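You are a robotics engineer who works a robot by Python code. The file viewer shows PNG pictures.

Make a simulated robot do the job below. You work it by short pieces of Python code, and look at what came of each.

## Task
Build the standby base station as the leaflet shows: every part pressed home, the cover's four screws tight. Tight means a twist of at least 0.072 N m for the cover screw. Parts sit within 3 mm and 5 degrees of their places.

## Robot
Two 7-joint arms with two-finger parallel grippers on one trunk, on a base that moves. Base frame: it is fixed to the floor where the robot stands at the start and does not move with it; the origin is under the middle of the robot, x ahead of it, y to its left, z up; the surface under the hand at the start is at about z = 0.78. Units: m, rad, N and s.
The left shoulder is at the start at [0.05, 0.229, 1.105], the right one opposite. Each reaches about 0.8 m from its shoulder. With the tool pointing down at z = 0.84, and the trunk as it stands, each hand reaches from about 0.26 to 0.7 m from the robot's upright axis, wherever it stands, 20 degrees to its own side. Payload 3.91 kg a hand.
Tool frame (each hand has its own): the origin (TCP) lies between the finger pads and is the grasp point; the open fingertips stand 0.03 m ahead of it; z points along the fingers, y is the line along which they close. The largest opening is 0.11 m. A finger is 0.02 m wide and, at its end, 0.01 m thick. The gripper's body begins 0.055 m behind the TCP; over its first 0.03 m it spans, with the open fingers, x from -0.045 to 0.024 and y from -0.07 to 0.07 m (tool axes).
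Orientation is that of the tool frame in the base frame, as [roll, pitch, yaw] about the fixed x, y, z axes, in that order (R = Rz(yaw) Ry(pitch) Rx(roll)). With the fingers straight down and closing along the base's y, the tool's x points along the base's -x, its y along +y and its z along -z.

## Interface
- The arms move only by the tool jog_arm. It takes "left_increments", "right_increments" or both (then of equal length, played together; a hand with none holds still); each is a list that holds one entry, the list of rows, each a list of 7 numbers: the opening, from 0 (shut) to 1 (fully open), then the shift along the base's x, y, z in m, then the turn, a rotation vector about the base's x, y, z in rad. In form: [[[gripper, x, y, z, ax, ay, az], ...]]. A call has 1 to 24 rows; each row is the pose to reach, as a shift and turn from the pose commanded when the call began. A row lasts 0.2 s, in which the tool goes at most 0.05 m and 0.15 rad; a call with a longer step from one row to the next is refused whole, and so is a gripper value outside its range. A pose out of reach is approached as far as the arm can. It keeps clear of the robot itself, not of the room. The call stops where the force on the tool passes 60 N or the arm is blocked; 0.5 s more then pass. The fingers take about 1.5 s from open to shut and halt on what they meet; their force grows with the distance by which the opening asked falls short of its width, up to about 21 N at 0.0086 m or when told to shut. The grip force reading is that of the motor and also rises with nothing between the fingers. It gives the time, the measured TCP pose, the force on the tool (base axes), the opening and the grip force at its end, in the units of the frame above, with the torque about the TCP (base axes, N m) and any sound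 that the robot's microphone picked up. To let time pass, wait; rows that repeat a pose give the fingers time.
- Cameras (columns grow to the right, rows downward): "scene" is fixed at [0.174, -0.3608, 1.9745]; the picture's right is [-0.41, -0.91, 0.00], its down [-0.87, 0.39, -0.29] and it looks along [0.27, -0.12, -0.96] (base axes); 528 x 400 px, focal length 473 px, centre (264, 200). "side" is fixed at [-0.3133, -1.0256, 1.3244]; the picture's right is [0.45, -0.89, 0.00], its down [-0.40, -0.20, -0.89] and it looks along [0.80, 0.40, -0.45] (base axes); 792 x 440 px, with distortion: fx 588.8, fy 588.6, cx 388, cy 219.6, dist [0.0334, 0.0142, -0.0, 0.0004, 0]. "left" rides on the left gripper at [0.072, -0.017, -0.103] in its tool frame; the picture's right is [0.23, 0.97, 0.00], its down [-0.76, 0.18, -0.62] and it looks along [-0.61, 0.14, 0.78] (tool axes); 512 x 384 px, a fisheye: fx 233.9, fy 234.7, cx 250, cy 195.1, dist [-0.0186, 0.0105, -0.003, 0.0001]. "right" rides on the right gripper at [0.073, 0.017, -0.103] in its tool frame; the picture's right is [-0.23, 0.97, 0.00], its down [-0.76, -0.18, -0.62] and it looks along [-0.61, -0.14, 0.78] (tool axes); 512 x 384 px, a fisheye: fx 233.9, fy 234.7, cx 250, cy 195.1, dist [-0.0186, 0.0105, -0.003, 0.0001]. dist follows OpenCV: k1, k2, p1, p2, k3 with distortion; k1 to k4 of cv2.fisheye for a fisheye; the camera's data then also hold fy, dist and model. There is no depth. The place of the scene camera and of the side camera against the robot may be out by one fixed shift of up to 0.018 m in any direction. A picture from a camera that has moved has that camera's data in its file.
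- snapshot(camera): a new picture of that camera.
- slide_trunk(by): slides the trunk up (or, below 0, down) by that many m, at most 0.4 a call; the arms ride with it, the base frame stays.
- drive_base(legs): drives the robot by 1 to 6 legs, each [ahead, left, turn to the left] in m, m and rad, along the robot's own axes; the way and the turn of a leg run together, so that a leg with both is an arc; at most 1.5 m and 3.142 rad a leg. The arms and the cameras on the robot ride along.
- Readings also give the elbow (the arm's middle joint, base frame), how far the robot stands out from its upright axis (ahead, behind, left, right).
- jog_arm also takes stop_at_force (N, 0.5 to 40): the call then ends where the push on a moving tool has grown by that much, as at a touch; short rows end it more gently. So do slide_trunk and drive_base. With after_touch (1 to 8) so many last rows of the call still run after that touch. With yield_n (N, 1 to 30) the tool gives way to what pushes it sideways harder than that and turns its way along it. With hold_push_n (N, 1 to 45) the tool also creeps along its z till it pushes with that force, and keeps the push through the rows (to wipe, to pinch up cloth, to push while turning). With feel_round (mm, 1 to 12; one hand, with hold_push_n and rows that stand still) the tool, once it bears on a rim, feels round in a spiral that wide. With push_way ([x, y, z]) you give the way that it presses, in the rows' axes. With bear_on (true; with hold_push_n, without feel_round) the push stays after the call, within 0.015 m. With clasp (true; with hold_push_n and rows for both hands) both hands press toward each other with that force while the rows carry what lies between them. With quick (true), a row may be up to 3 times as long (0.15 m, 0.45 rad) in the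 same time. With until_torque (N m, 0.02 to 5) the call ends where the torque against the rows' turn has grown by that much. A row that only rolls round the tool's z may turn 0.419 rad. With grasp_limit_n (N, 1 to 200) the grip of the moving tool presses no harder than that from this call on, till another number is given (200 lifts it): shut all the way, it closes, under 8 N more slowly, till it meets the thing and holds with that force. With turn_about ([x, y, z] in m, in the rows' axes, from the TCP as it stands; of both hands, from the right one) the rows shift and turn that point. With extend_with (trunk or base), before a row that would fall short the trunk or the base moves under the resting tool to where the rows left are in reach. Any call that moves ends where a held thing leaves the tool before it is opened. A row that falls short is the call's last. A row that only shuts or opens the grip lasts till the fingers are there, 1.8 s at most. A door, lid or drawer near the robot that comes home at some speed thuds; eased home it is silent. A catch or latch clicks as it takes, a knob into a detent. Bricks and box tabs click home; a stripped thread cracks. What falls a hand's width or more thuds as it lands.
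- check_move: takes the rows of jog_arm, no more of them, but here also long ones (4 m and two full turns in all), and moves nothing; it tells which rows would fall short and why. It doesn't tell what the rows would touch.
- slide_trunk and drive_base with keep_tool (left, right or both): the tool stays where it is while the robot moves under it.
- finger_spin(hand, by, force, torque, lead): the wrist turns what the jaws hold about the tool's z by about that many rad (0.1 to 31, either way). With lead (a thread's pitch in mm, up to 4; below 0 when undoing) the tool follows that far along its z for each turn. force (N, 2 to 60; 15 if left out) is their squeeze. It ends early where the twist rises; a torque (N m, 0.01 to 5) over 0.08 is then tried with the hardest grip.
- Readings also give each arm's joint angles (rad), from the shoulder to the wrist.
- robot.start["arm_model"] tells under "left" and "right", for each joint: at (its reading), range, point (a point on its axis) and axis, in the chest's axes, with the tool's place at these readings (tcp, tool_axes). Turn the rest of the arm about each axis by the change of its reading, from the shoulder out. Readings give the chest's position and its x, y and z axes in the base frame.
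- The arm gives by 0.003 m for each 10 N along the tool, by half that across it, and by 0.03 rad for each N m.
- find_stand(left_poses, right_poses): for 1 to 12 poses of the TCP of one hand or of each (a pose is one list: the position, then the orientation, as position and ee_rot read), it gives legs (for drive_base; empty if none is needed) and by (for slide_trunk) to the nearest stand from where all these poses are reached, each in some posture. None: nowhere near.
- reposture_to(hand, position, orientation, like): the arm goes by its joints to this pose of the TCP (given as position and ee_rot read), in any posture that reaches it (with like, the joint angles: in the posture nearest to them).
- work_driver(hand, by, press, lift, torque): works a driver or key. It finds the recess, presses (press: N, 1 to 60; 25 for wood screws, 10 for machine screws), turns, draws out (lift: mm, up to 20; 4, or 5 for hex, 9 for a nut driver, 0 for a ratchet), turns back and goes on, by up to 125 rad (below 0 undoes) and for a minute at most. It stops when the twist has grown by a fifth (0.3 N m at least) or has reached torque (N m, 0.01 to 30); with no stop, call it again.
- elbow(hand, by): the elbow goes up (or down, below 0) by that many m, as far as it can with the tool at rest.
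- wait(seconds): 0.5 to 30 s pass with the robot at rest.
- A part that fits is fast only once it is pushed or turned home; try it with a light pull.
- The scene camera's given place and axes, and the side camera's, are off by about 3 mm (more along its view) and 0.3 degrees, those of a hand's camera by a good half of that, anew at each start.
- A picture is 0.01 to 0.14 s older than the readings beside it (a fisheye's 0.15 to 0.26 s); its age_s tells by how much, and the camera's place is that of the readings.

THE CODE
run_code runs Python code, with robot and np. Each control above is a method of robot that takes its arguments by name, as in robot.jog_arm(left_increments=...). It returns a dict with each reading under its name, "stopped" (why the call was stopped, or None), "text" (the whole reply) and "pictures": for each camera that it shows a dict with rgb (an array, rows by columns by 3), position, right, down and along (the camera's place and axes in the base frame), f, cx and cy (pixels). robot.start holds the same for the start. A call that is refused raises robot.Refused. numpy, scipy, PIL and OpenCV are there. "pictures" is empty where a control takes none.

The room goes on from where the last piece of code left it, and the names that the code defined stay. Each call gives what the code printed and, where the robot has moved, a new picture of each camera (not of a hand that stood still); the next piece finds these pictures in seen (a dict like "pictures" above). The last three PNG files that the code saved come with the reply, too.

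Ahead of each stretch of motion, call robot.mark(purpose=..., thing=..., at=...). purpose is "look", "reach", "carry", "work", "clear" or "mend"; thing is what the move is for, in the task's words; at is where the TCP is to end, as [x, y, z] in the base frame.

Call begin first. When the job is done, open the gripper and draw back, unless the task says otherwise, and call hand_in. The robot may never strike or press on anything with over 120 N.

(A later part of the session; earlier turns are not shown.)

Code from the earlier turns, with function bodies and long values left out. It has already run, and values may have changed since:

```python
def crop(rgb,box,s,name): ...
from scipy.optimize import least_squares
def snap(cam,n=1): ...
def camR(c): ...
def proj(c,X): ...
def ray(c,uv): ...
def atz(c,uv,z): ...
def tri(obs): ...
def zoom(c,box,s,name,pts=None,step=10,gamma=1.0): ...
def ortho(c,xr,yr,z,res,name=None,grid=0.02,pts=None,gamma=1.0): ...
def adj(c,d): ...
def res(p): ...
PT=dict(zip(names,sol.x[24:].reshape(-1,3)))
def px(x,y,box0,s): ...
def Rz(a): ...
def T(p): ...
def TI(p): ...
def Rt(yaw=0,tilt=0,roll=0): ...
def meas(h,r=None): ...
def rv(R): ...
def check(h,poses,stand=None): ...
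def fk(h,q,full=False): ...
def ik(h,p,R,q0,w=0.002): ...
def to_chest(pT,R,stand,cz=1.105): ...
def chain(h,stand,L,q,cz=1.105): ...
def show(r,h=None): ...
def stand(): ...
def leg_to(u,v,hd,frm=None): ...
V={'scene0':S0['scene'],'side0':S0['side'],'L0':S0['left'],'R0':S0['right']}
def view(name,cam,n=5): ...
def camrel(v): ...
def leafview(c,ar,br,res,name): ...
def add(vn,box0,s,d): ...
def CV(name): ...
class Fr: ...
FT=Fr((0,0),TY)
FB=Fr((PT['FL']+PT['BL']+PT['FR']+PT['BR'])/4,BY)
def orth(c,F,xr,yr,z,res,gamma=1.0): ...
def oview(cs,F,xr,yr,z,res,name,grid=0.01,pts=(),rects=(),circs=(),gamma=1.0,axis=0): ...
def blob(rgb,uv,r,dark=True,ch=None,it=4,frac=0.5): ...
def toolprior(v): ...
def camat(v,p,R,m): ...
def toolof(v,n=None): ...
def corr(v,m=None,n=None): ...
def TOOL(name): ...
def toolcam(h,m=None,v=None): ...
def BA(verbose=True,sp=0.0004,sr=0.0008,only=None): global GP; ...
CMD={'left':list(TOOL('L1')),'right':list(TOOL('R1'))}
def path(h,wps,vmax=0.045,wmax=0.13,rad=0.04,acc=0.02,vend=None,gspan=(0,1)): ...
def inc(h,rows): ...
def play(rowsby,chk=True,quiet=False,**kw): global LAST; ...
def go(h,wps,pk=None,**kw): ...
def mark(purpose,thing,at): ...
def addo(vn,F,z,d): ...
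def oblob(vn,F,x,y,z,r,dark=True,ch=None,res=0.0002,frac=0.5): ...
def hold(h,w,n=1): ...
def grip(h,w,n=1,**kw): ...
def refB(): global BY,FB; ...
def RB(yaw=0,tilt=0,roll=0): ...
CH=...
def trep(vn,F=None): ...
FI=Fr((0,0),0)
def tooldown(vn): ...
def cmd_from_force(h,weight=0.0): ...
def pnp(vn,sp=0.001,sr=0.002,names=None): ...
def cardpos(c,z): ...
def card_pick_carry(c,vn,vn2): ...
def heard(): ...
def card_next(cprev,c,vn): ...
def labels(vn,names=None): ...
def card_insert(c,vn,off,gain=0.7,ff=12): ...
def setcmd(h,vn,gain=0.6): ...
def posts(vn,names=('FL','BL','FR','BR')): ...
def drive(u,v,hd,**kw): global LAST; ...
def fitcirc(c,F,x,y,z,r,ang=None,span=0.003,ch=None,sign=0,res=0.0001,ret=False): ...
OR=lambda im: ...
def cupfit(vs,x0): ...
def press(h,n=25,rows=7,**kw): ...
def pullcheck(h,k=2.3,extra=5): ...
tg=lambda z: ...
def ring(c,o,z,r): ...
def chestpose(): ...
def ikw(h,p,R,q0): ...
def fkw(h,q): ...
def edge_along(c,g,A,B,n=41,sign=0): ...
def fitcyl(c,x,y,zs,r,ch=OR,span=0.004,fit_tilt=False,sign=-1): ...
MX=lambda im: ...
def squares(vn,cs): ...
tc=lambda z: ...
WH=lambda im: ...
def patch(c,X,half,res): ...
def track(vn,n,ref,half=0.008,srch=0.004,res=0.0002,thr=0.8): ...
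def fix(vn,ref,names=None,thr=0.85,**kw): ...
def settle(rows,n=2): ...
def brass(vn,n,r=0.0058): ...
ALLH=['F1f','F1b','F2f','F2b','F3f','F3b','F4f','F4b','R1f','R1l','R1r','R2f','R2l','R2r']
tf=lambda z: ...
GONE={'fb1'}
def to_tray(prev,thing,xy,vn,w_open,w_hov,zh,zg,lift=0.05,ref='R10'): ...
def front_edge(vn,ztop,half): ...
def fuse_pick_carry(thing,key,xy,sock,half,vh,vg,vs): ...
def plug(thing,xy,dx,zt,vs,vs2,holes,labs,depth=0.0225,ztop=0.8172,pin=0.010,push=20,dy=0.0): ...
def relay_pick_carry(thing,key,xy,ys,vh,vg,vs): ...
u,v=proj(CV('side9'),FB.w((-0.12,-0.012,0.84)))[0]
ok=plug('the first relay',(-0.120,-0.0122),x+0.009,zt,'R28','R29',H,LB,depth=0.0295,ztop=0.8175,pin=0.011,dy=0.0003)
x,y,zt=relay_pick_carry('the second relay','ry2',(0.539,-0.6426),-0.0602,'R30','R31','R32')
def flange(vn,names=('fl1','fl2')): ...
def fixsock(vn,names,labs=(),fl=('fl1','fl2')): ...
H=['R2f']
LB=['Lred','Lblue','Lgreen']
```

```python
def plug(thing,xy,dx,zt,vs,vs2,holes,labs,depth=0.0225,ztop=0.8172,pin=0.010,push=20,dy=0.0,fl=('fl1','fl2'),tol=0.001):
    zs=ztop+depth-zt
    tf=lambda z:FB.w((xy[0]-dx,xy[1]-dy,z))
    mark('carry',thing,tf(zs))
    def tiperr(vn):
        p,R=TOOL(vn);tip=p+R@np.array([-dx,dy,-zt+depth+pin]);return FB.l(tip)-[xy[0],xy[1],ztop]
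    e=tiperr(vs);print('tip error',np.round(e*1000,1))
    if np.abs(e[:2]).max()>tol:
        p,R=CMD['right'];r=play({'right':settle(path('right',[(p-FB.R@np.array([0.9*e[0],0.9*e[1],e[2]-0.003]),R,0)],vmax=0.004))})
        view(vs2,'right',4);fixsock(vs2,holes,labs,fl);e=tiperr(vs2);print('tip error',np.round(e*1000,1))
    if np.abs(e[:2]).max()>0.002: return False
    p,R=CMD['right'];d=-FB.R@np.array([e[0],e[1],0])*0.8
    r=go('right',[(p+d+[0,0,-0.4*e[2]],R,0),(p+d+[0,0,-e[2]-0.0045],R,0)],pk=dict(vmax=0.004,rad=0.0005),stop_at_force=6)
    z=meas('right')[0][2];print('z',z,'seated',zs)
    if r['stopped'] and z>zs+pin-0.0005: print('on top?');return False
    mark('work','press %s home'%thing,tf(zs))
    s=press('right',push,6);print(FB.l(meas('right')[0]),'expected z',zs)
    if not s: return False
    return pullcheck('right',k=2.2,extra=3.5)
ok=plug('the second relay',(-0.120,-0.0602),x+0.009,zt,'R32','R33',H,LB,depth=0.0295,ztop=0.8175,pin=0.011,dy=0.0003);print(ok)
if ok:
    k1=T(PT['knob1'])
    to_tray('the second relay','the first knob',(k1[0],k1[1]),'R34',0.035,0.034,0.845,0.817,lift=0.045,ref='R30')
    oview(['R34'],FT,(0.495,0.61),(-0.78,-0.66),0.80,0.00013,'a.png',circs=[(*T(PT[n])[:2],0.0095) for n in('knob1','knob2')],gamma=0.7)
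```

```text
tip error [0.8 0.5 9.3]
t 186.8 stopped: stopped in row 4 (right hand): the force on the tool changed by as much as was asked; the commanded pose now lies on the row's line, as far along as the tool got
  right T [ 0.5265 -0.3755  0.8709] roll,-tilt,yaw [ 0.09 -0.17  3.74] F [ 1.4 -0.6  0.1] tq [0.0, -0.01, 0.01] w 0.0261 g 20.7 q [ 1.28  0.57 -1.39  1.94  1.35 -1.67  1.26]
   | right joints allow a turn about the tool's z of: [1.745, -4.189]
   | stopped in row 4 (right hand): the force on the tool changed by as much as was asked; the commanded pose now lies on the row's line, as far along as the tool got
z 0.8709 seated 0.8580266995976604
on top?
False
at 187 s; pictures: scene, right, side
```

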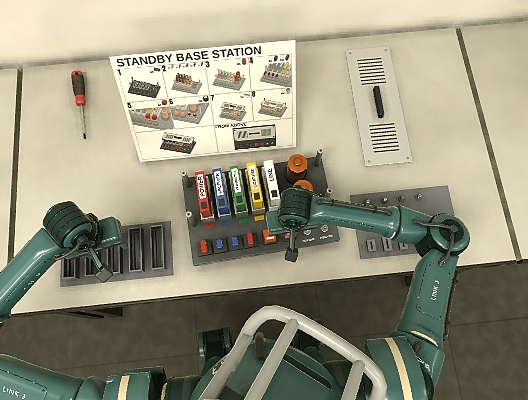

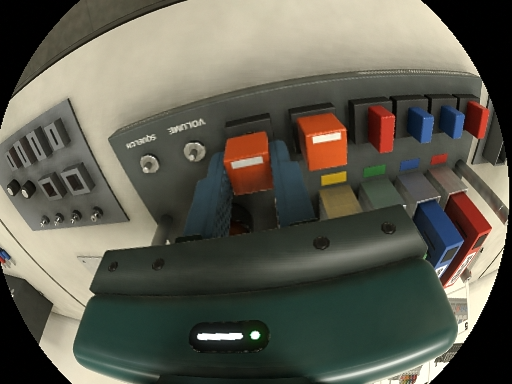

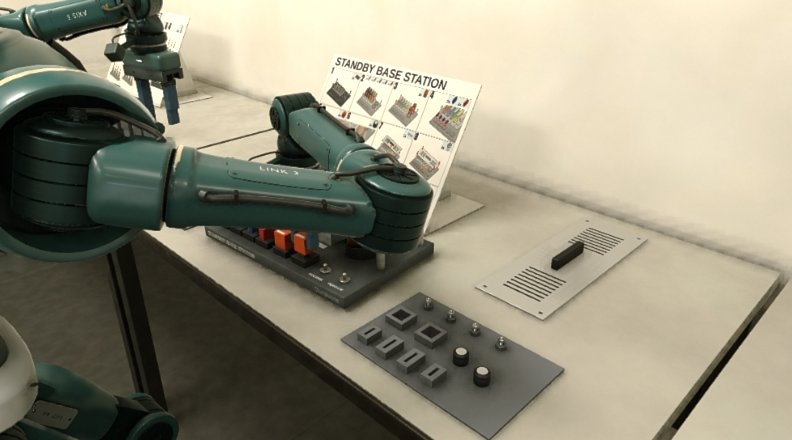

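```python
view('R33','right',4);fixsock('R33',[],LB+['Lyellow'])
x2,y2,a=oblob(tooldown('R33'),FI,-0.009,0,zt,0.012,dark=False,ch=lambda im:im[...,2]);print('label in tool',x2,y2,a*1e6,x,y)
p,R=TOOL('R33');print('tip',np.round((FB.l(p+R@np.array([-(x2+0.009),0.0003,-zt+0.0405]))-[-0.120,-0.0602,0.8175])*1000,1))
view('side10','side',3);u,v=proj(CV('side10'),FB.w((-0.12,-0.06,0.83)))[0];zoom(V['side10'],(int(u)-30,int(v)-30,int(u)+30,int(v)+30),12,'b.png',gamma=0.7)
```

```text
R33 pnp 6 pts rms px 0.08 shift T [-0.6 -1.  -1.8] [-0.9 -0.  -0.6]
R33 pnp 6 pts rms px 0.07 shift T [-0.6 -1.  -1.8] [-0.9 -0.  -0.6]
R33 tool [-0.1199 -0.0622  0.8693] [ 0.06 -0.17 -0.18]
label in tool -0.008520761524148011 0.000293485668598052 85.20000000000002 -0.008516952549380924 0.0002800383913557312
tip [ 0.7 -1.6  0.3]
at 187 s; pictures: b.png
```

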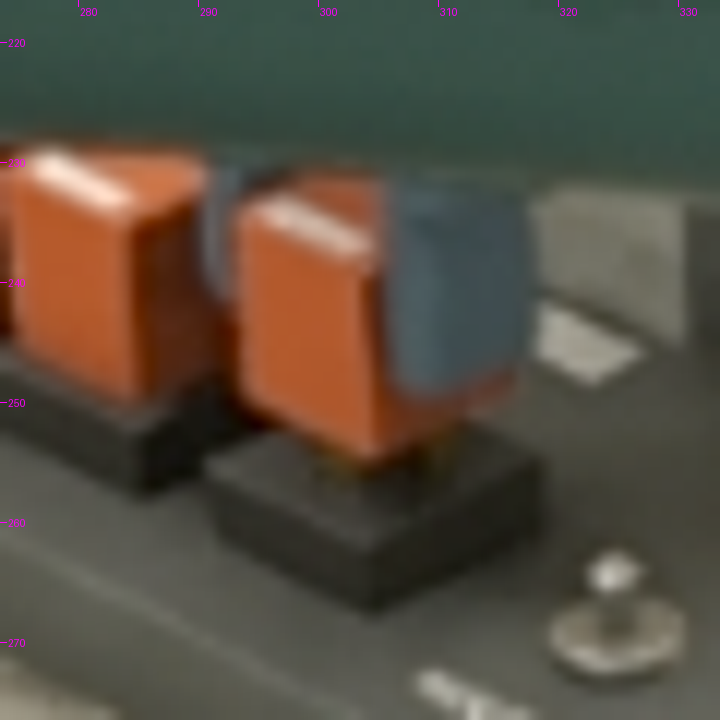

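```python
mark('mend','the second relay',FB.w((-0.1205,-0.0605,0.858)))
p,R=CMD['right'];d=FB.R@np.array([-0.0005,0.0014,0])
r=go('right',[(p+d+[0,0,0.0003],R,0),(p+d+[0,0,-0.005],R,0)],pk=dict(vmax=0.0025,rad=0.0003),stop_at_force=6)
z=meas('right')[0][2];print(FB.l(meas('right')[0]))
ok=False
if z<0.8690:
    mark('work','press the second relay home',FB.w((-0.1205,-0.0605,0.858)))
    if press('right',20,6): ok=pullcheck('right',k=2.3,extra=3.5)
print(ok)
if ok:
    k1=T(PT['knob1'])
    to_tray('the second relay','the first knob',(k1[0],k1[1]),'R34',0.035,0.034,0.845,0.817,lift=0.045,ref='R30')
    oview(['R34'],FT,(0.495,0.61),(-0.78,-0.66),0.80,0.00013,'a.png',circs=[(*T(PT[n])[:2],0.0095) for n in('knob1','knob2')],gamma=0.7)
```

```text
read-cmd right [ 0.8 -0.8  0.9] [-5.2  0.7 -3. ]
t 187.7 stopped: None
  right T [ 0.5267 -0.3749  0.8668] roll,-tilt,yaw [-0.21 -0.11  3.57] F [-0.6 -2.2  4.9] tq [-0.13, 0.07, -0.01] w 0.0261 g 21.4 q [ 1.28  0.56 -1.4   1.93  1.34 -1.67  1.26]
   | right joints allow a turn about the tool's z of: [1.745, -4.189]
[-0.12002 -0.06056  0.8668 ]
t 189.2 stopped: None
  right T [ 0.5255 -0.3738  0.8594] roll,-tilt,yaw [-0.09 -0.29  3.57] F [-2.3 -6.5 20.9] tq [-0.09, 0.2, -0.02] w 0.0261 g 20.9 q [ 1.26  0.57 -1.4   1.93  1.32 -1.66  1.26]
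   | right joints allow a turn about the tool's z of: [1.92, -4.189]
   | heard: snap
pull N -5.1 moved mm 0.0 []
True
  read-cmd right [-0.2 -1.   2.1] [ 7.6 -3.   3.3]
t 194.0 stopped: None
  right T [ 0.5309 -0.7041  0.8471] roll,-tilt,yaw [ 0.44 -0.17  0.19] F [-0.2 -0.6  0. ] tq [0.0, 0.04, -0.01] w 0.0348 g 0.1 q [ 1.13  1.36 -1.28  1.78  1.46 -1.45  0.41]
   | right joints allow a turn about the tool's z of: [2.443, -3.316]
{'trayFL': 0.98, 'trayFR': 0.99, 'knob1': 0.97, 'knob2': 0.98}
R34 pnp 4 pts rms px 0.16 shift T [-1.1 -0.  -1.9] [-3.4  0.   3.6]
R34 tool [ 0.5313 -0.7048  0.8456] [ 0.24 -0.13  0.4 ]
at 194 s; pictures: scene, right, side, a.png
```

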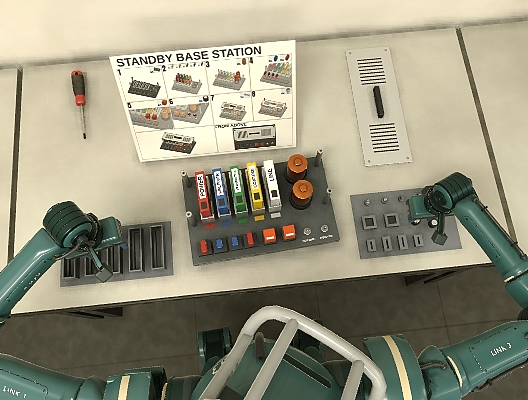

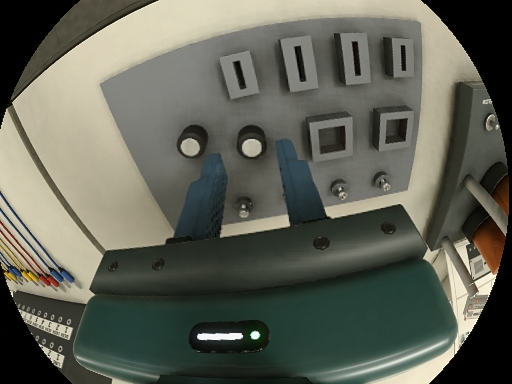

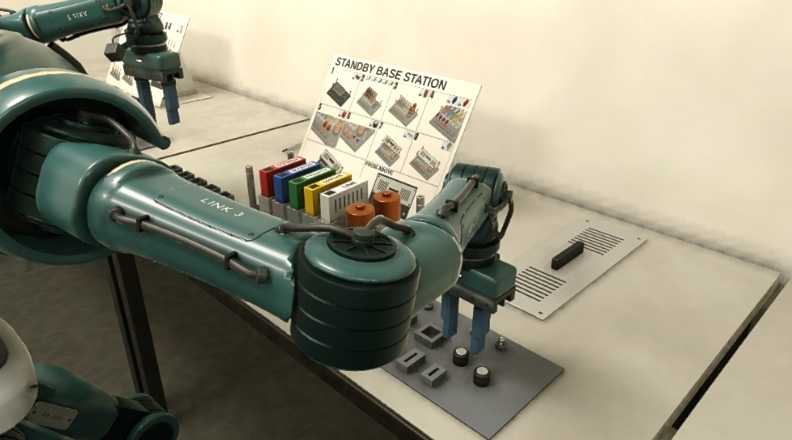

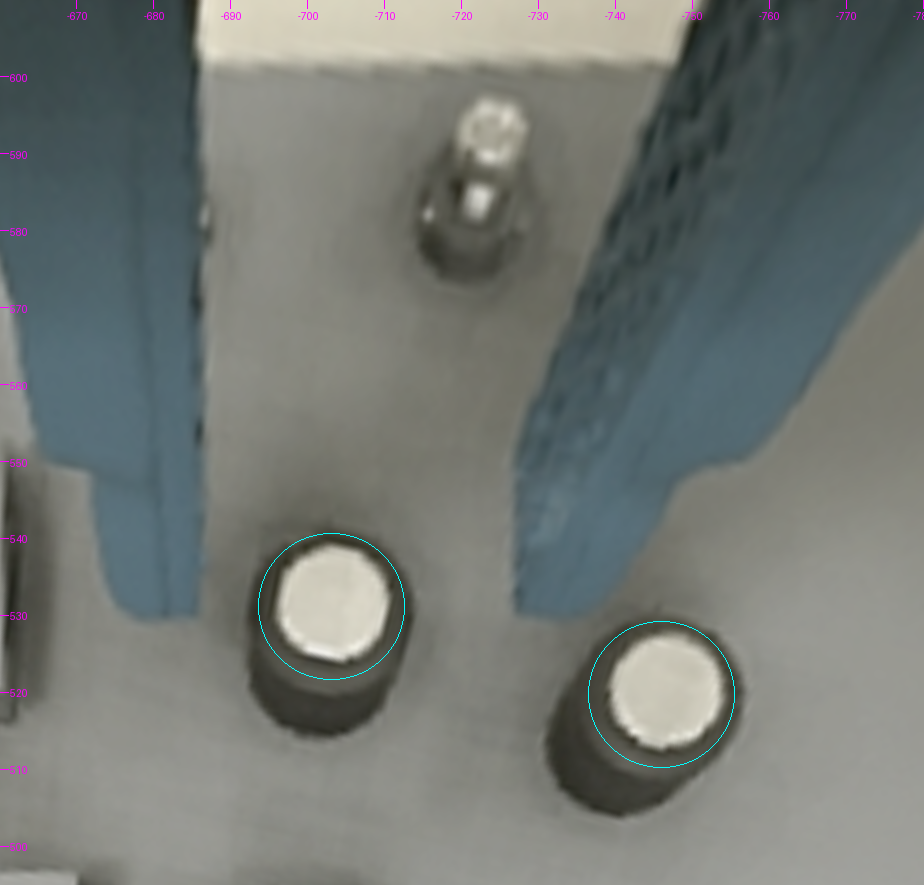

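```python
def knob_pick_carry(thing,key,xy,fl,vh,vg,vs):
    setcmd('right',vh,0.7);pg=TI((*xy,0.816))
    mark('reach',thing,pg)
    rows=path('right',[(pg,Rt(),0.031)],vmax=0.03);rows+=[(pg,Rt(),0.0)]
    r=play({'right':rows});assert r and not r['stopped'] and 0.018<r['right_gripper_width']<0.024
    GONE.add(key)
    view(vg,'right',3);fix(vg,vh,names=[n for n in ['trayFL','trayFR','knob1','knob2'] if n not in GONE],sp=0.002);trep(vg,FT);zt=0.80-TOOL(vg)[0][2]
    q=FB.l(PT[fl]);ph=FB.w((q[0],q[1],0.864));mark('carry',thing,FB.w((q[0],q[1],0.843)))
    p=CMD['right'][0]
    r=play({'right':settle(path('right',[(p+[0,0,0.062],Rt(),0),(ph+[0,0,0.015],RB(),0),(ph,RB(),0)],rad=[0.03,0.007]))});assert r and not r['stopped']
    view(vs,'right',4)
    f=fitcirc(tooldown(vs),FI,0,0,zt,0.0073,span=0.003,sign=-1,ang=list(range(-40,41,5))+list(range(120,241,5)));print('cap in tool',np.round(f,5),'zt',zt)
    return f,zt
print(fitcirc('R34',FT,0.5315,-0.7035,0.80,0.0073,sign=-1),fitcirc('R34',FT,0.520,-0.7465,0.80,0.0073,sign=-1))
f,zt=knob_pick_carry('the first knob','knob1',(0.5315,-0.7035),'fl1','R34','R35','R36')
fixsock('R36',[],['Lgreen','Lblue','Lred'],fl=('fl2',))
oview(['R36'],FB,(-0.15,-0.05),(-0.18,0.06),0.8085,0.00018,'c.png',circs=[(*FB.l(PT[n])[:2],0.009) for n in ('fl1','fl2')],gamma=0.7)
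oview([tooldown('R36')],FI,(-0.035,0.02),(-0.025,0.025),zt,0.00007,'a.png',circs=[f[:3]],gamma=0.7,grid=0.005)
```

```text
(np.float64(0.5316023106794042), np.float64(-0.7032526360201871), np.float64(0.007212601452905472), 0.00010682002129515063) (np.float64(0.5201828274861692), np.float64(-0.7465396348265665), np.float64(0.007172420385690281), 0.0001007698682550075)
  read-cmd right [2.4 1.7 0.4] [ 0.6 -2.  -4.7]
t 195.7 stopped: None
  right T [ 0.5339 -0.7018  0.8164] roll,-tilt,yaw [ 0.03 -0.11 -0.27] F [ 0.2 -0.3  1.3] tq [-0.04, 0.03, 0.01] w 0.0209 g 20.8 q [ 1.08  1.33 -1.32  1.75  1.42 -1.37  0.42]
   | right joints allow a turn about the tool's z of: [2.443, -3.316]
{'trayFL': None, 'trayFR': 0.99, 'knob2': 0.98}
R35 pnp 2 pts rms px 0.08 shift T [-1.5 -0.5 -1.4] [-0.4  0.3  0.8]
R35 tool [ 0.5335 -0.7025  0.816 ] [ 0.07 -0.05 -0.17]
  read-cmd right [-1.2  1.2 -0.7] [ 2.8 -2.8  0.7]
t 198.3 stopped: None
  right T [ 0.5287 -0.4213  0.8633] roll,-tilt,yaw [ 0.15 -0.17  3.86] F [-0.3 -0.1 -0.1] tq [-0.01, 0.0, -0.02] w 0.0209 g 20.5 q [ 1.24  0.71 -1.35  1.98  1.34 -1.67  1.16]
   | right joints allow a turn about the tool's z of: [1.92, -4.189]
cap in tool [-0.00146  0.00011  0.00723  0.00009] zt -0.0160463570770486
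R36 pnp 4 pts rms px 0.07 shift T [-0.1 -1.  -0.9] [-0.7  0.  -0.2]
R36 pnp 4 pts rms px 0.07 shift T [-0.1 -1.  -0.9] [-0.7  0.  -0.1]
R36 tool [-0.1206 -0.1081  0.8625] [ 0.1  -0.11  0.02]
at 198 s; pictures: scene, right, side, c.png, a.png
```

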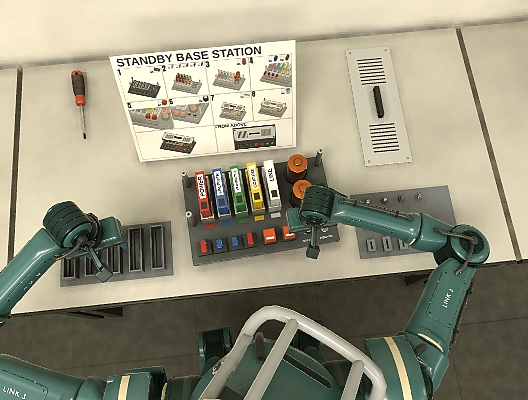

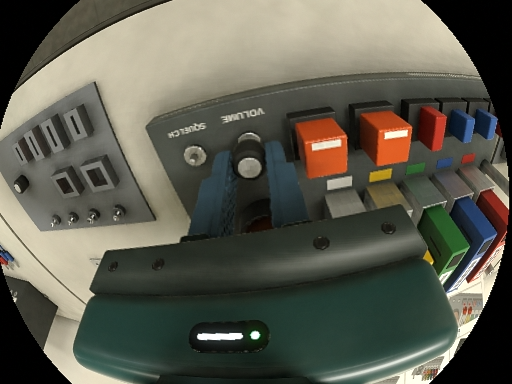

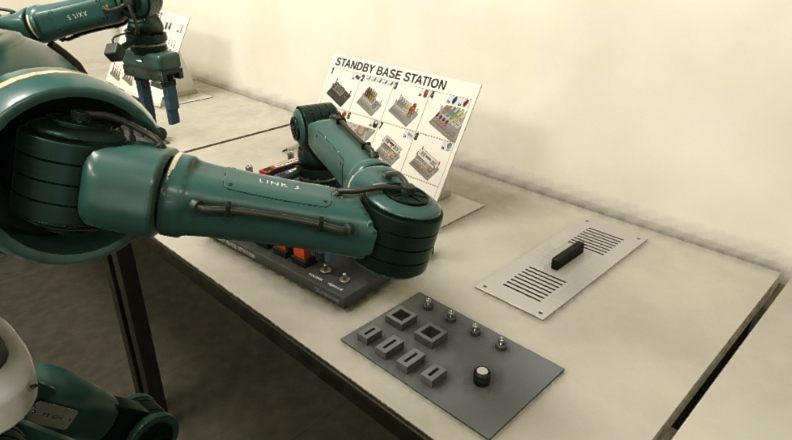

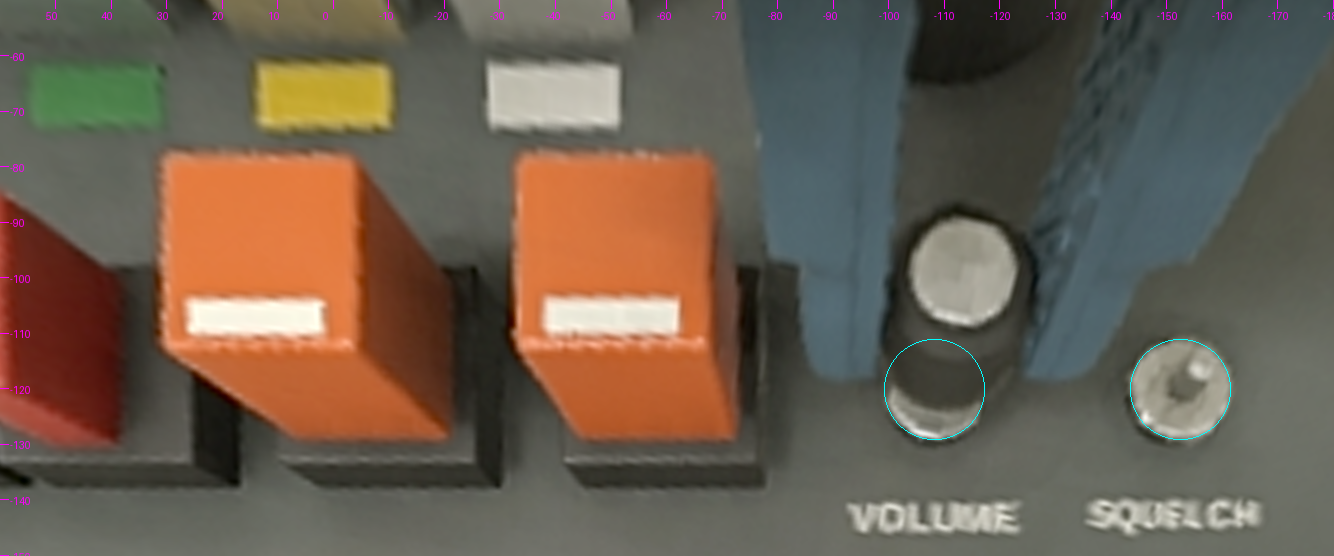

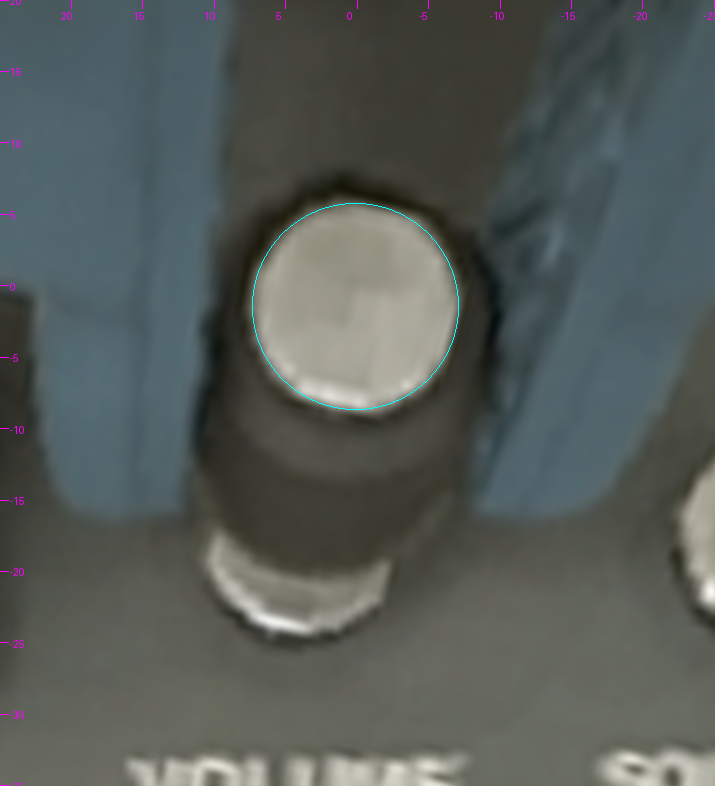

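```python
q=FB.l(PT['fl1'])
ok=plug('the first knob',(q[0],q[1]),f[0],zt,'R36','R37',[],['Lgreen','Lyellow','Lwhite','Lblue'],depth=0.0185,ztop=0.8085,pin=0.0105,dy=f[1],fl=('fl2',),tol=0.0);print(ok)
```

```text
tip error [-1.9  0.4  9. ]
  read-cmd right [-1.   2.2 -0.3] [ 4.8 -2.7  0.7]
t 199.2 stopped: None
  right T [ 0.5305 -0.4205  0.8577] roll,-tilt,yaw [ 0.26 -0.17  3.86] F [ 0.3 -0.5  0. ] tq [0.0, 0.02, -0.01] w 0.0209 g 21.2 q [ 1.23  0.7  -1.36  1.96  1.33 -1.66  1.15]
   | right joints allow a turn about the tool's z of: [1.92, -4.189]
R37 pnp 5 pts rms px 0.12 shift T [-0.8 -0.  -1.2] [-0.7 -0.1 -1.3]
R37 pnp 5 pts rms px 0.12 shift T [-0.8 -0.  -1.2] [-0.7 -0.1 -1.3]
R37 tool [-0.1183 -0.1071  0.8568] [ 0.16 -0.13  0.  ]
tip error [0.5 1.4 3.2]
  read-cmd right [0.4 2.6 0.9] [ 1.8 -2.9 -0.3]
t 200.2 stopped: None
  right T [ 0.5317 -0.4213  0.8512] roll,-tilt,yaw [ 0.09 -0.17  3.8 ] F [-0.1 -0.6  2.4] tq [-0.05, -0.02, 0.02] w 0.0209 g 21.2 q [ 1.23  0.71 -1.38  1.96  1.31 -1.63  1.14]
   | right joints allow a turn about the tool's z of: [1.92, -4.189]
z 0.8512 seated 0.8430463570770486
t 201.5 stopped: None
  right T [ 0.5312 -0.4212  0.8433] roll,-tilt,yaw [ 0.15 -0.23  3.91] F [-3.7 -3.4 20.7] tq [-0.01, 0.21, 0.02] w 0.0209 g 20.9 q [ 1.21  0.71 -1.39  1.95  1.3  -1.62  1.14]
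   | right joints allow a turn about the tool's z of: [1.92, -4.189]
   | heard: snap
[-0.1187  -0.10707  0.8433 ] expected z 0.8430463570770486
pull N -4.4 moved mm 0.1 []
True
at 202 s; pictures: scene, right, side
```

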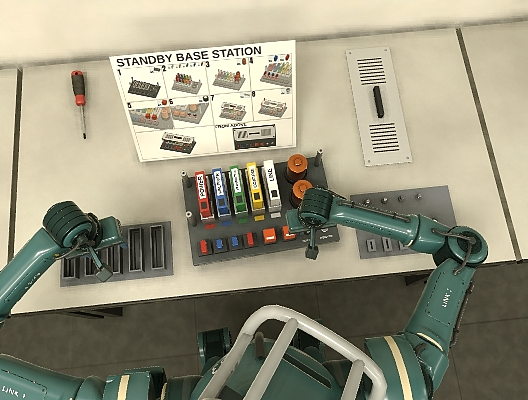

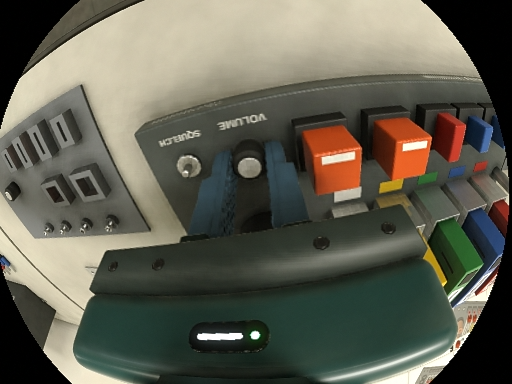

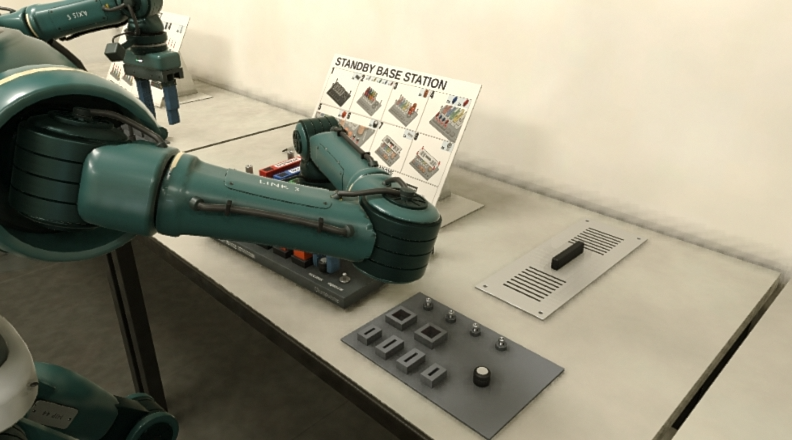

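```python
to_tray('the first knob','the second knob',(0.520,-0.7465),'R38',0.03,0.034,0.845,0.816,lift=0.04,ref='R34')
k2=fitcirc('R38',FT,0.520,-0.7465,0.80,0.0073,sign=-1);print(k2)
assert k2[3]<0.0003 and abs(k2[2]-0.0072)<0.0003
f,zt=knob_pick_carry('the second knob','knob2',k2[:2],'fl2','R38','R39','R40')
labels('R40',['Lwhite','Lyellow','Lgreen']);pnp('R40',sp=0.002);trep('R40')
kk=fitcirc('R40',FB,-0.120,-0.108,0.827,0.0073,sign=-1);print('knob 1 cap',kk)
oview(['R40'],FB,(-0.15,-0.05),(-0.20,0.04),0.8085,0.00018,'c.png',circs=[(*FB.l(PT[n])[:2],0.009) for n in ('fl1','fl2')],gamma=0.7)
```

```text
read-cmd right [-0.  -0.1 -1.1] [-1.6  5.  -1.7]
t 206.6 stopped: None
  right T [ 0.52   -0.7466  0.8439] roll,-tilt,yaw [-0.09  0.29 -0.1 ] F [0.4 1.2 0.2] tq [0.01, 0.01, 0.0] w 0.034 g 0.0 q [ 1.06  1.42 -1.24  1.72  1.47 -1.42  0.29]
   | right joints allow a turn about the tool's z of: [2.618, -3.142]
{'trayFL': None, 'trayFR': 0.99, 'knob2': 0.98}
R38 pnp 2 pts rms px 0.22 shift T [-1.1 -0.8  0.3] [-1.   0.4  2.6]
R38 tool [ 0.5203 -0.7479  0.8447] [-0.15  0.28  0.05]
(np.float64(0.5205846477434489), np.float64(-0.7463017194038905), np.float64(0.007316881146456051), 0.00010000366109094196)
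  read-cmd right [-0.6  0.9  0.7] [-3.6 -4.  -1.7]
t 208.3 stopped: None
  right T [ 0.52   -0.7454  0.8167] roll,-tilt,yaw [-0.21 -0.23 -0.1 ] F [ 0.4 -0.2  0. ] tq [0.03, 0.0, 0.01] w 0.0212 g 20.7 q [ 1.01  1.4  -1.26  1.7   1.44 -1.34  0.3 ]
   | right joints allow a turn about the tool's z of: [2.618, -3.142]
{'trayFR': 0.99}
R39 pnp 1 pts rms px 0.00 shift T [ 0.1 -0.2  0.1] [-0.  0.  0.]
R39 tool [ 0.5209 -0.7458  0.817 ] [-0.21 -0.21 -0.11]
  read-cmd right [1.1 2.1 0. ] [-2.4 -3.2 -2.3]
t 210.9 stopped: None
  right T [ 0.5339 -0.4645  0.864 ] roll,-tilt,yaw [-0.15 -0.17  3.69] F [ 0.   0.2 -0.1] tq [0.02, -0.04, 0.0] w 0.0212 g 21.5 q [ 1.23  0.83 -1.33  2.    1.35 -1.65  1.05]
   | right joints allow a turn about the tool's z of: [1.92, -4.014]
cap in tool [ 0.00075 -0.0001   0.00734  0.00009] zt -0.017049902144403828
R40 pnp 3 pts rms px 0.03 shift T [-0.8 -0.2 -1.3] [-0.2  0.1 -0. ]
R40 tool [-0.1191 -0.1517  0.8631] [-0.1  -0.11 -0.14]
knob 1 cap (np.float64(-0.1196520745792227), np.float64(-0.1079450254600828), np.float64(0.007096827847303157), 9.978288997804577e-05)
at 211 s; pictures: scene, right, side, c.png
```

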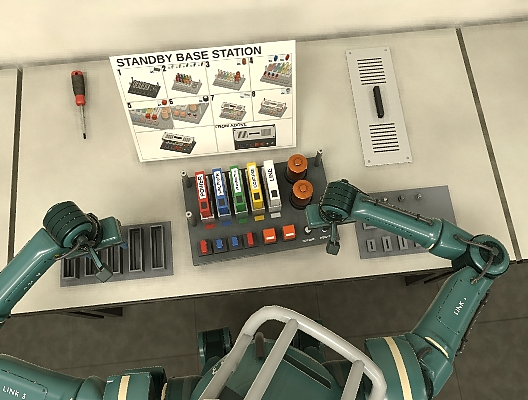

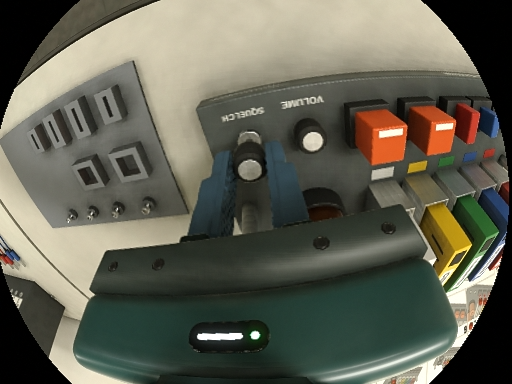

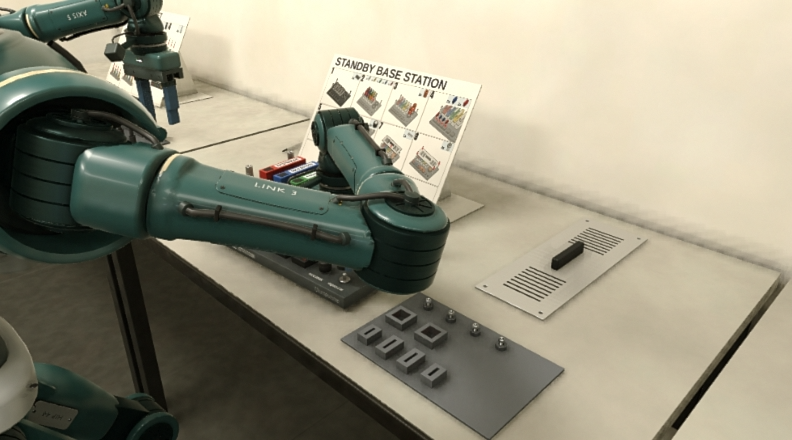

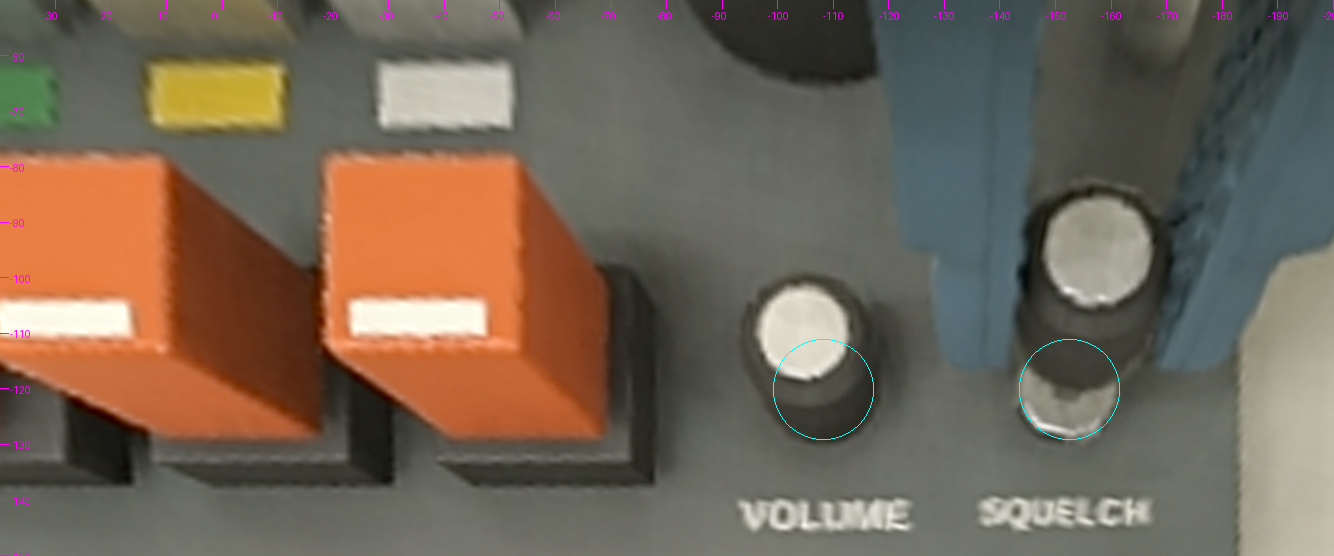

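```python
q=FB.l(PT['fl2'])
ok=plug('the second knob',(q[0],q[1]),f[0]-0.0003,zt+0.0005,'R40','R41',[],['Lgreen','Lyellow','Lwhite'],depth=0.0185,ztop=0.8085,pin=0.0105,dy=f[1],fl=(),tol=0.0);print(ok)
```

```text
tip error [1.5 0.5 9.1]
  read-cmd right [-0.2  0.6  0.1] [-2.5 -1.2 -2.3]
t 211.8 stopped: None
  right T [ 0.5313 -0.4665  0.858 ] roll,-tilt,yaw [-0.15 -0.06  3.69] F [ 0.4 -0.3  0. ] tq [-0.01, 0.0, 0.02] w 0.0212 g 21.5 q [ 1.22  0.84 -1.34  2.    1.34 -1.63  1.05]
   | right joints allow a turn about the tool's z of: [1.92, -4.014]
R41 pnp 3 pts rms px 0.05 shift T [-0.1 -0.  -1.8] [-0.2  0.1 -0.3]
R41 pnp 3 pts rms px 0.05 shift T [-0.1 -0.1 -1.7] [-0.2  0.1 -0.3]
R41 tool [-0.121  -0.1526  0.857 ] [-0.1  -0.07 -0.06]
tip error [-0.4 -0.3  3. ]
  read-cmd right [0.2 2.2 1.6] [-2.3 -4.2 -2.3]
t 212.5 stopped: None
  right T [ 0.5321 -0.4646  0.852 ] roll,-tilt,yaw [-0.15 -0.23  3.69] F [ 1.3 -1.1  3.5] tq [-0.03, 0.01, 0.02] w 0.0212 g 21.1 q [ 1.2   0.84 -1.35  1.99  1.32 -1.62  1.05]
   | right joints allow a turn about the tool's z of: [1.92, -4.014]
z 0.852 seated 0.8435499021444037
t 213.9 stopped: None
  right T [ 0.5334 -0.465   0.8436] roll,-tilt,yaw [-0.09 -0.69  3.63] F [-1.4 -1.9 20.6] tq [-0.14, 0.06, 0.01] w 0.0212 g 21.1 q [ 1.18  0.83 -1.35  1.98  1.3  -1.6   1.04]
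   | right joints allow a turn about the tool's z of: [2.094, -4.014]
   | heard: snap
[-0.11941 -0.1509   0.8436 ] expected z 0.8435499021444037
pull N -2.7 moved mm 0.0 []
True
at 215 s; pictures: scene, right, side
```

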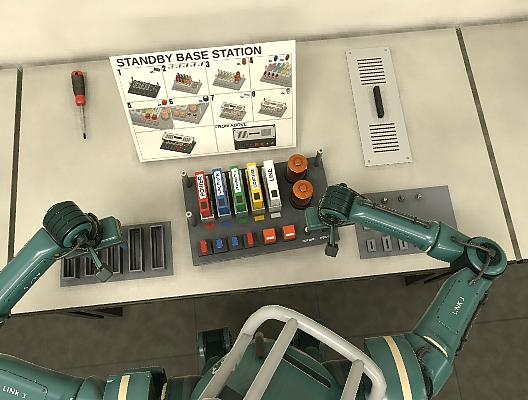

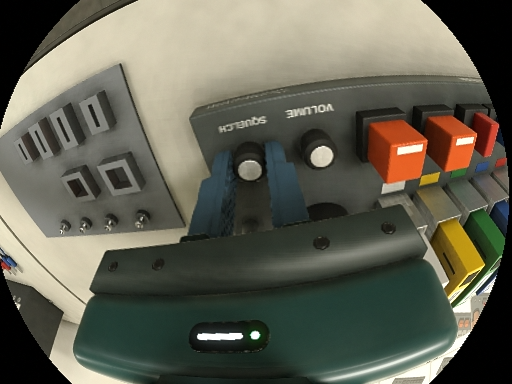

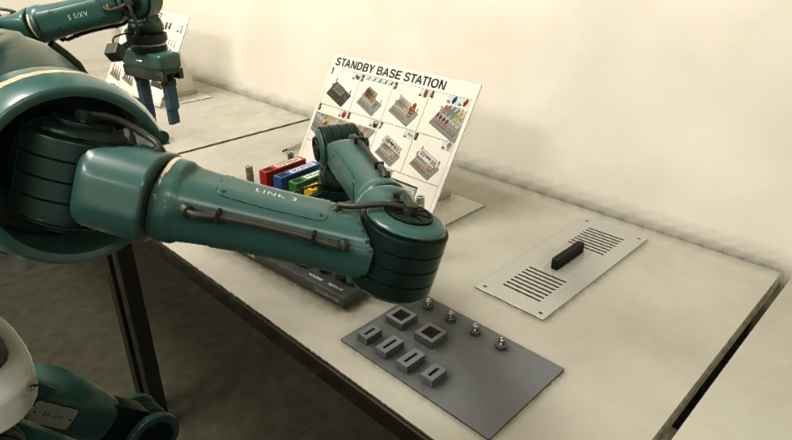

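```python
view('scene4','scene',3)
cc=T(np.mean([PT['covh%d'%i] for i in (1,2,3,4)],0));print(cc)
hs=[tri([(CV('side0'),a),(CV('scene0'),b)])[0] for a,b in [(px(125,681,(460,150),5),px(922,403,(0,0),2.5)),(px(402,814,(460,150),5),px(1019,395,(0,0),2.5)),(px(636,355,(460,150),5),px(875,132,(0,0),2.5)),(px(894,443,(460,150),5),px(962,125,(0,0),2.5))]]
print([np.round(T(x),4) for x in hs]);cc=T(np.mean(hs,0));print(cc)
s=stand();ds=np.array([0.28-s[0],-0.30-s[1],0])
p,R=CMD['right'];mark('clear','the second knob',p+[0,0,0.04]);grip('right',0.03,quiet=True)
mark('reach',"the cover's handle",TI((cc[0],cc[1],0.817)))
h=TI(np.array([cc[0],cc[1],0.862])-ds)
r=go('right',[(np.r_[p[:2],0.885],R,0.03),(TI((0.56,-0.60,0.885)),Rt(),0.036),(h,Rt(),0.04)],pk=dict(rad=[0.02,0.04]))
if r and not r['stopped']:
    drive(0.28,-0.30,s[2])
    LAST=robot.wait(seconds=0.5)
    view('R42','right',4)
    oview(['R42'],FT,(0.68,1.0),(-0.75,-0.59),0.783,0.0003,'a.png',pts=[T(x) for x in hs],gamma=1.2)
```

```text
[ 0.87705 -0.669    0.78377]
[array([ 0.708 , -0.6145,  0.7823]), array([ 0.7055, -0.7192,  0.7836]), array([ 1.0437, -0.6171,  0.7835]), array([ 1.044 , -0.7199,  0.7822])]
[ 0.8753  -0.66764  0.78288]
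  read-cmd right [-4.5  0.1  0.1] [4.6 5.  4.3]
t 218.4 stopped: None
  right T [ 0.7155 -0.6454  0.8621] roll,-tilt,yaw [0.26 0.29 0.25] F [-0.1  0.3 -0.3] tq [0.01, 0.01, 0.0] w 0.0395 g 0.0 q [ 1.34  0.68 -1.27  0.92  1.34 -1.59  0.2 ]
   | right joints allow a turn about the tool's z of: [2.793, -3.142]
t 220.1 stopped: None
  left T [0.654  0.0007 1.0008] roll,-tilt,yaw [ 0.09 -0.06 11.94] F [0.  0.2 0.1] tq [0.0, 0.04, 0.03] w 0.0599 g 0.0 q [ 1.62  1.23 -1.34  2.09 -1.41  1.81 -2.04]
  right T [ 0.8728 -0.6653  0.8593] roll,-tilt,yaw [0.26 0.17 0.25] F [-0.3 -0.2 -0.4] tq [0.04, -0.02, 0.01] w 0.0395 g 0.0 q [ 1.34  0.68 -1.27  0.92  1.34 -1.58  0.2 ]
stand [ 0.2818 -0.2969 -0.2337]
at 221 s; pictures: scene, right, left, side, a.png
```

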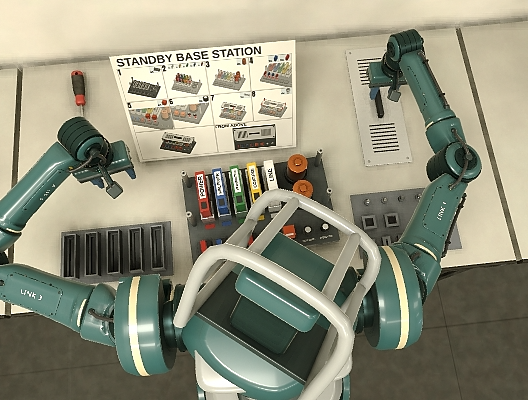

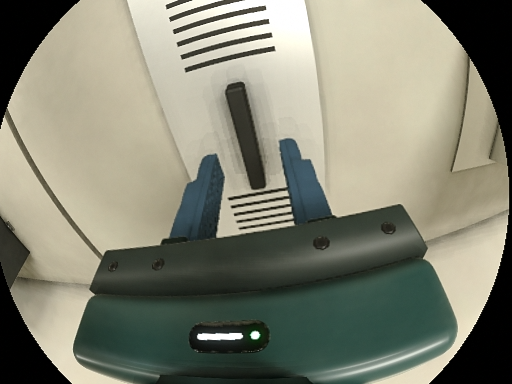

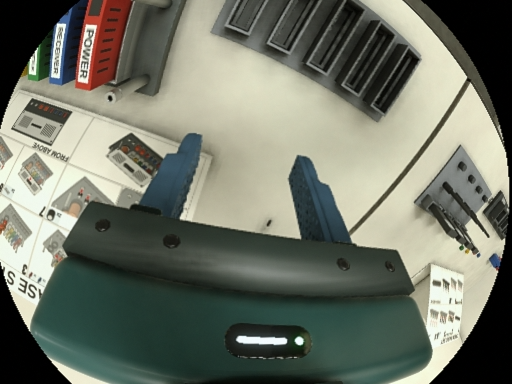

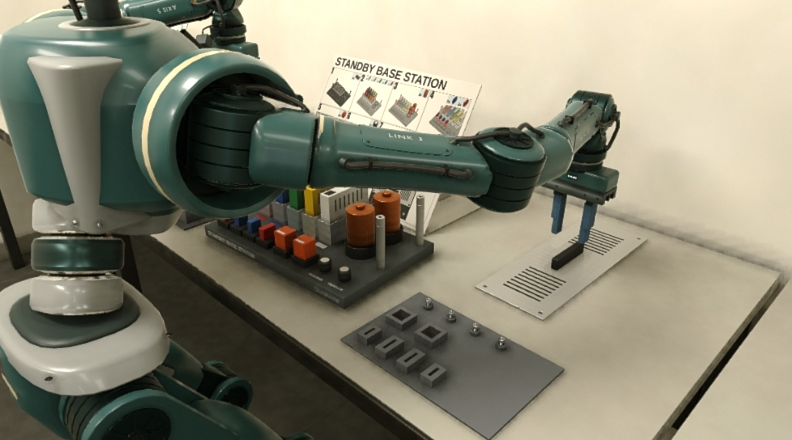

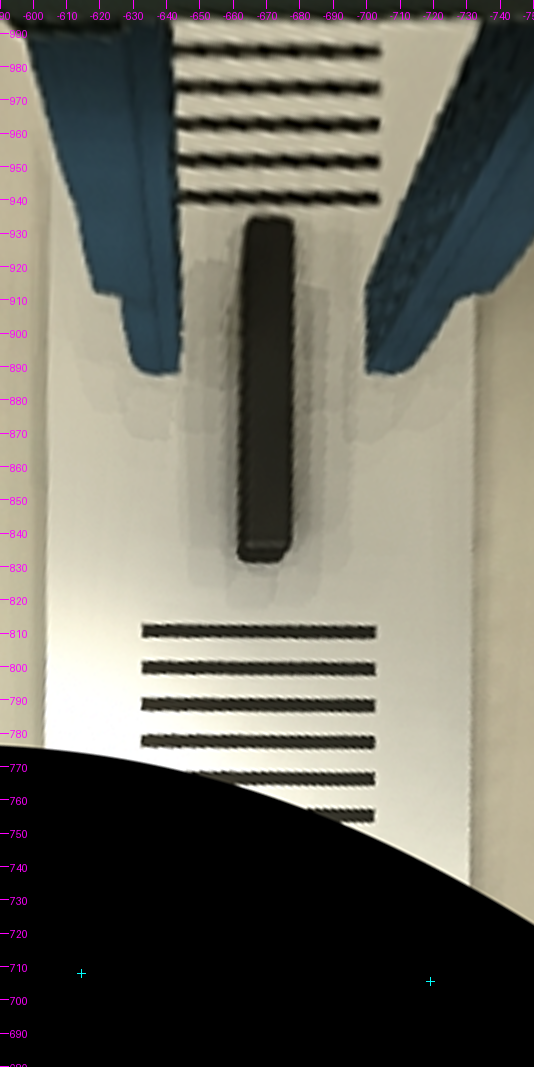

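```python
def grille(c,F,z,cx,cy,yaw=0.0,front=(0,1,2),back=(0,1,2),ends=True):
    "fit cover centre, yaw and scale from the grille bars seen in the plane z of frame F"
    if isinstance(c,str): c=CV(c)
    g=c['rgb'].astype(np.float32).mean(2);p=np.array([cx,cy,yaw,1.0])
    for it in range(3):
        def W(a,b):
            a,b=np.broadcast_arrays(np.array(a,float),np.array(b,float));cs,sn=np.cos(p[2]),np.sin(p[2])
            return F.o+np.stack([p[0]+p[3]*(cs*a-sn*b),p[1]+p[3]*(sn*a+cs*b),0*a+z],-1)@F.R.T
        obs=[]
        for s,ks in ((-1,front),(1,back)):
            for k in ks:
                a0=s*(0.065+0.011*k);bs=np.linspace(-0.03,0.03,7) if s<0 else np.linspace(-0.018,0.012,4)
                A,B=W(a0-0.0045,bs),W(a0+0.0045,bs);f1,_=edge_along(c,g,A,B,n=61,sign=-1);f2,_=edge_along(c,g,A,B,n=61,sign=1)
                for e in A+(B-A)*((f1+f2)/2)[:,None]: obs.append((F.l(e),0,a0))
                if s<0 or ends:
                    for sb in ((-1,1) if s<0 else (-1,)):
                        A,B=W([a0],sb*0.031),W([a0],sb*0.039);f,_=edge_along(c,g,A,B,n=61,sign=1);obs.append((F.l((A+(B-A)*f[:,None])[0]),1,sb*0.035))
        def r(q):
            cs,sn=np.cos(q[2]),np.sin(q[2]);return np.array([((cs*(e[0]-q[0])+sn*(e[1]-q[1])) if ax==0 else (-sn*(e[0]-q[0])+cs*(e[1]-q[1])))/q[3]-t for e,ax,t in obs])
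        s_=least_squares(r,p,loss='cauchy',f_scale=0.0002,x_scale=[.001,.001,.01,.01]);p=s_.x
    return p,float(np.median(np.abs(s_.fun)))
gp,e=grille('R42',FT,0.783,0.8755,-0.6683,-0.008);print(gp,np.degrees(gp[2]),e);trep('R42',FT)
setcmd('right','R42',1.0)
yw=np.degrees(gp[2]);pg=TI((gp[0],gp[1],0.8175))
mark('reach',"the cover's handle",pg)
rows=path('right',[(pg,Rt(yw),0.028)],vmax=0.03);rows+=[(pg,Rt(yw),0.0)]
r=play({'right':rows})
view('R43','right',4);trep('R43',FT)
zc=0.783-TOOL('R43')[0][2]
oview([tooldown('R43')],FI,(-0.11,0.09),(-0.075,0.075),zc,0.0002,'a.png',gamma=1.2)
```

```text
[ 0.87575 -0.66796 -0.00705  1.0013 ] -0.40400457557093566 5.6121591174206065e-05
R42 tool [ 0.8742 -0.6663  0.8609] [0.32 0.24 0.31]
  read-cmd right [-0.6  1.3  0.7] [-4.6 -2.  -0.6]
t 222.5 stopped: None
  right T [ 0.8751 -0.6667  0.8182] roll,-tilt,yaw [-0.26 -0.11 -0.44] F [-0.1 -0.1 -0.3] tq [-0.02, 0.02, 0.01] w 0.0136 g 20.9 q [ 1.27  0.65 -1.27  0.86  1.31 -1.5   0.19]
   | right joints allow a turn about the tool's z of: [2.793, -3.142]
R43 tool [ 0.8764 -0.6678  0.8196] [-0.22 -0.1  -0.47]
at 223 s; pictures: scene, right, side, a.png
```

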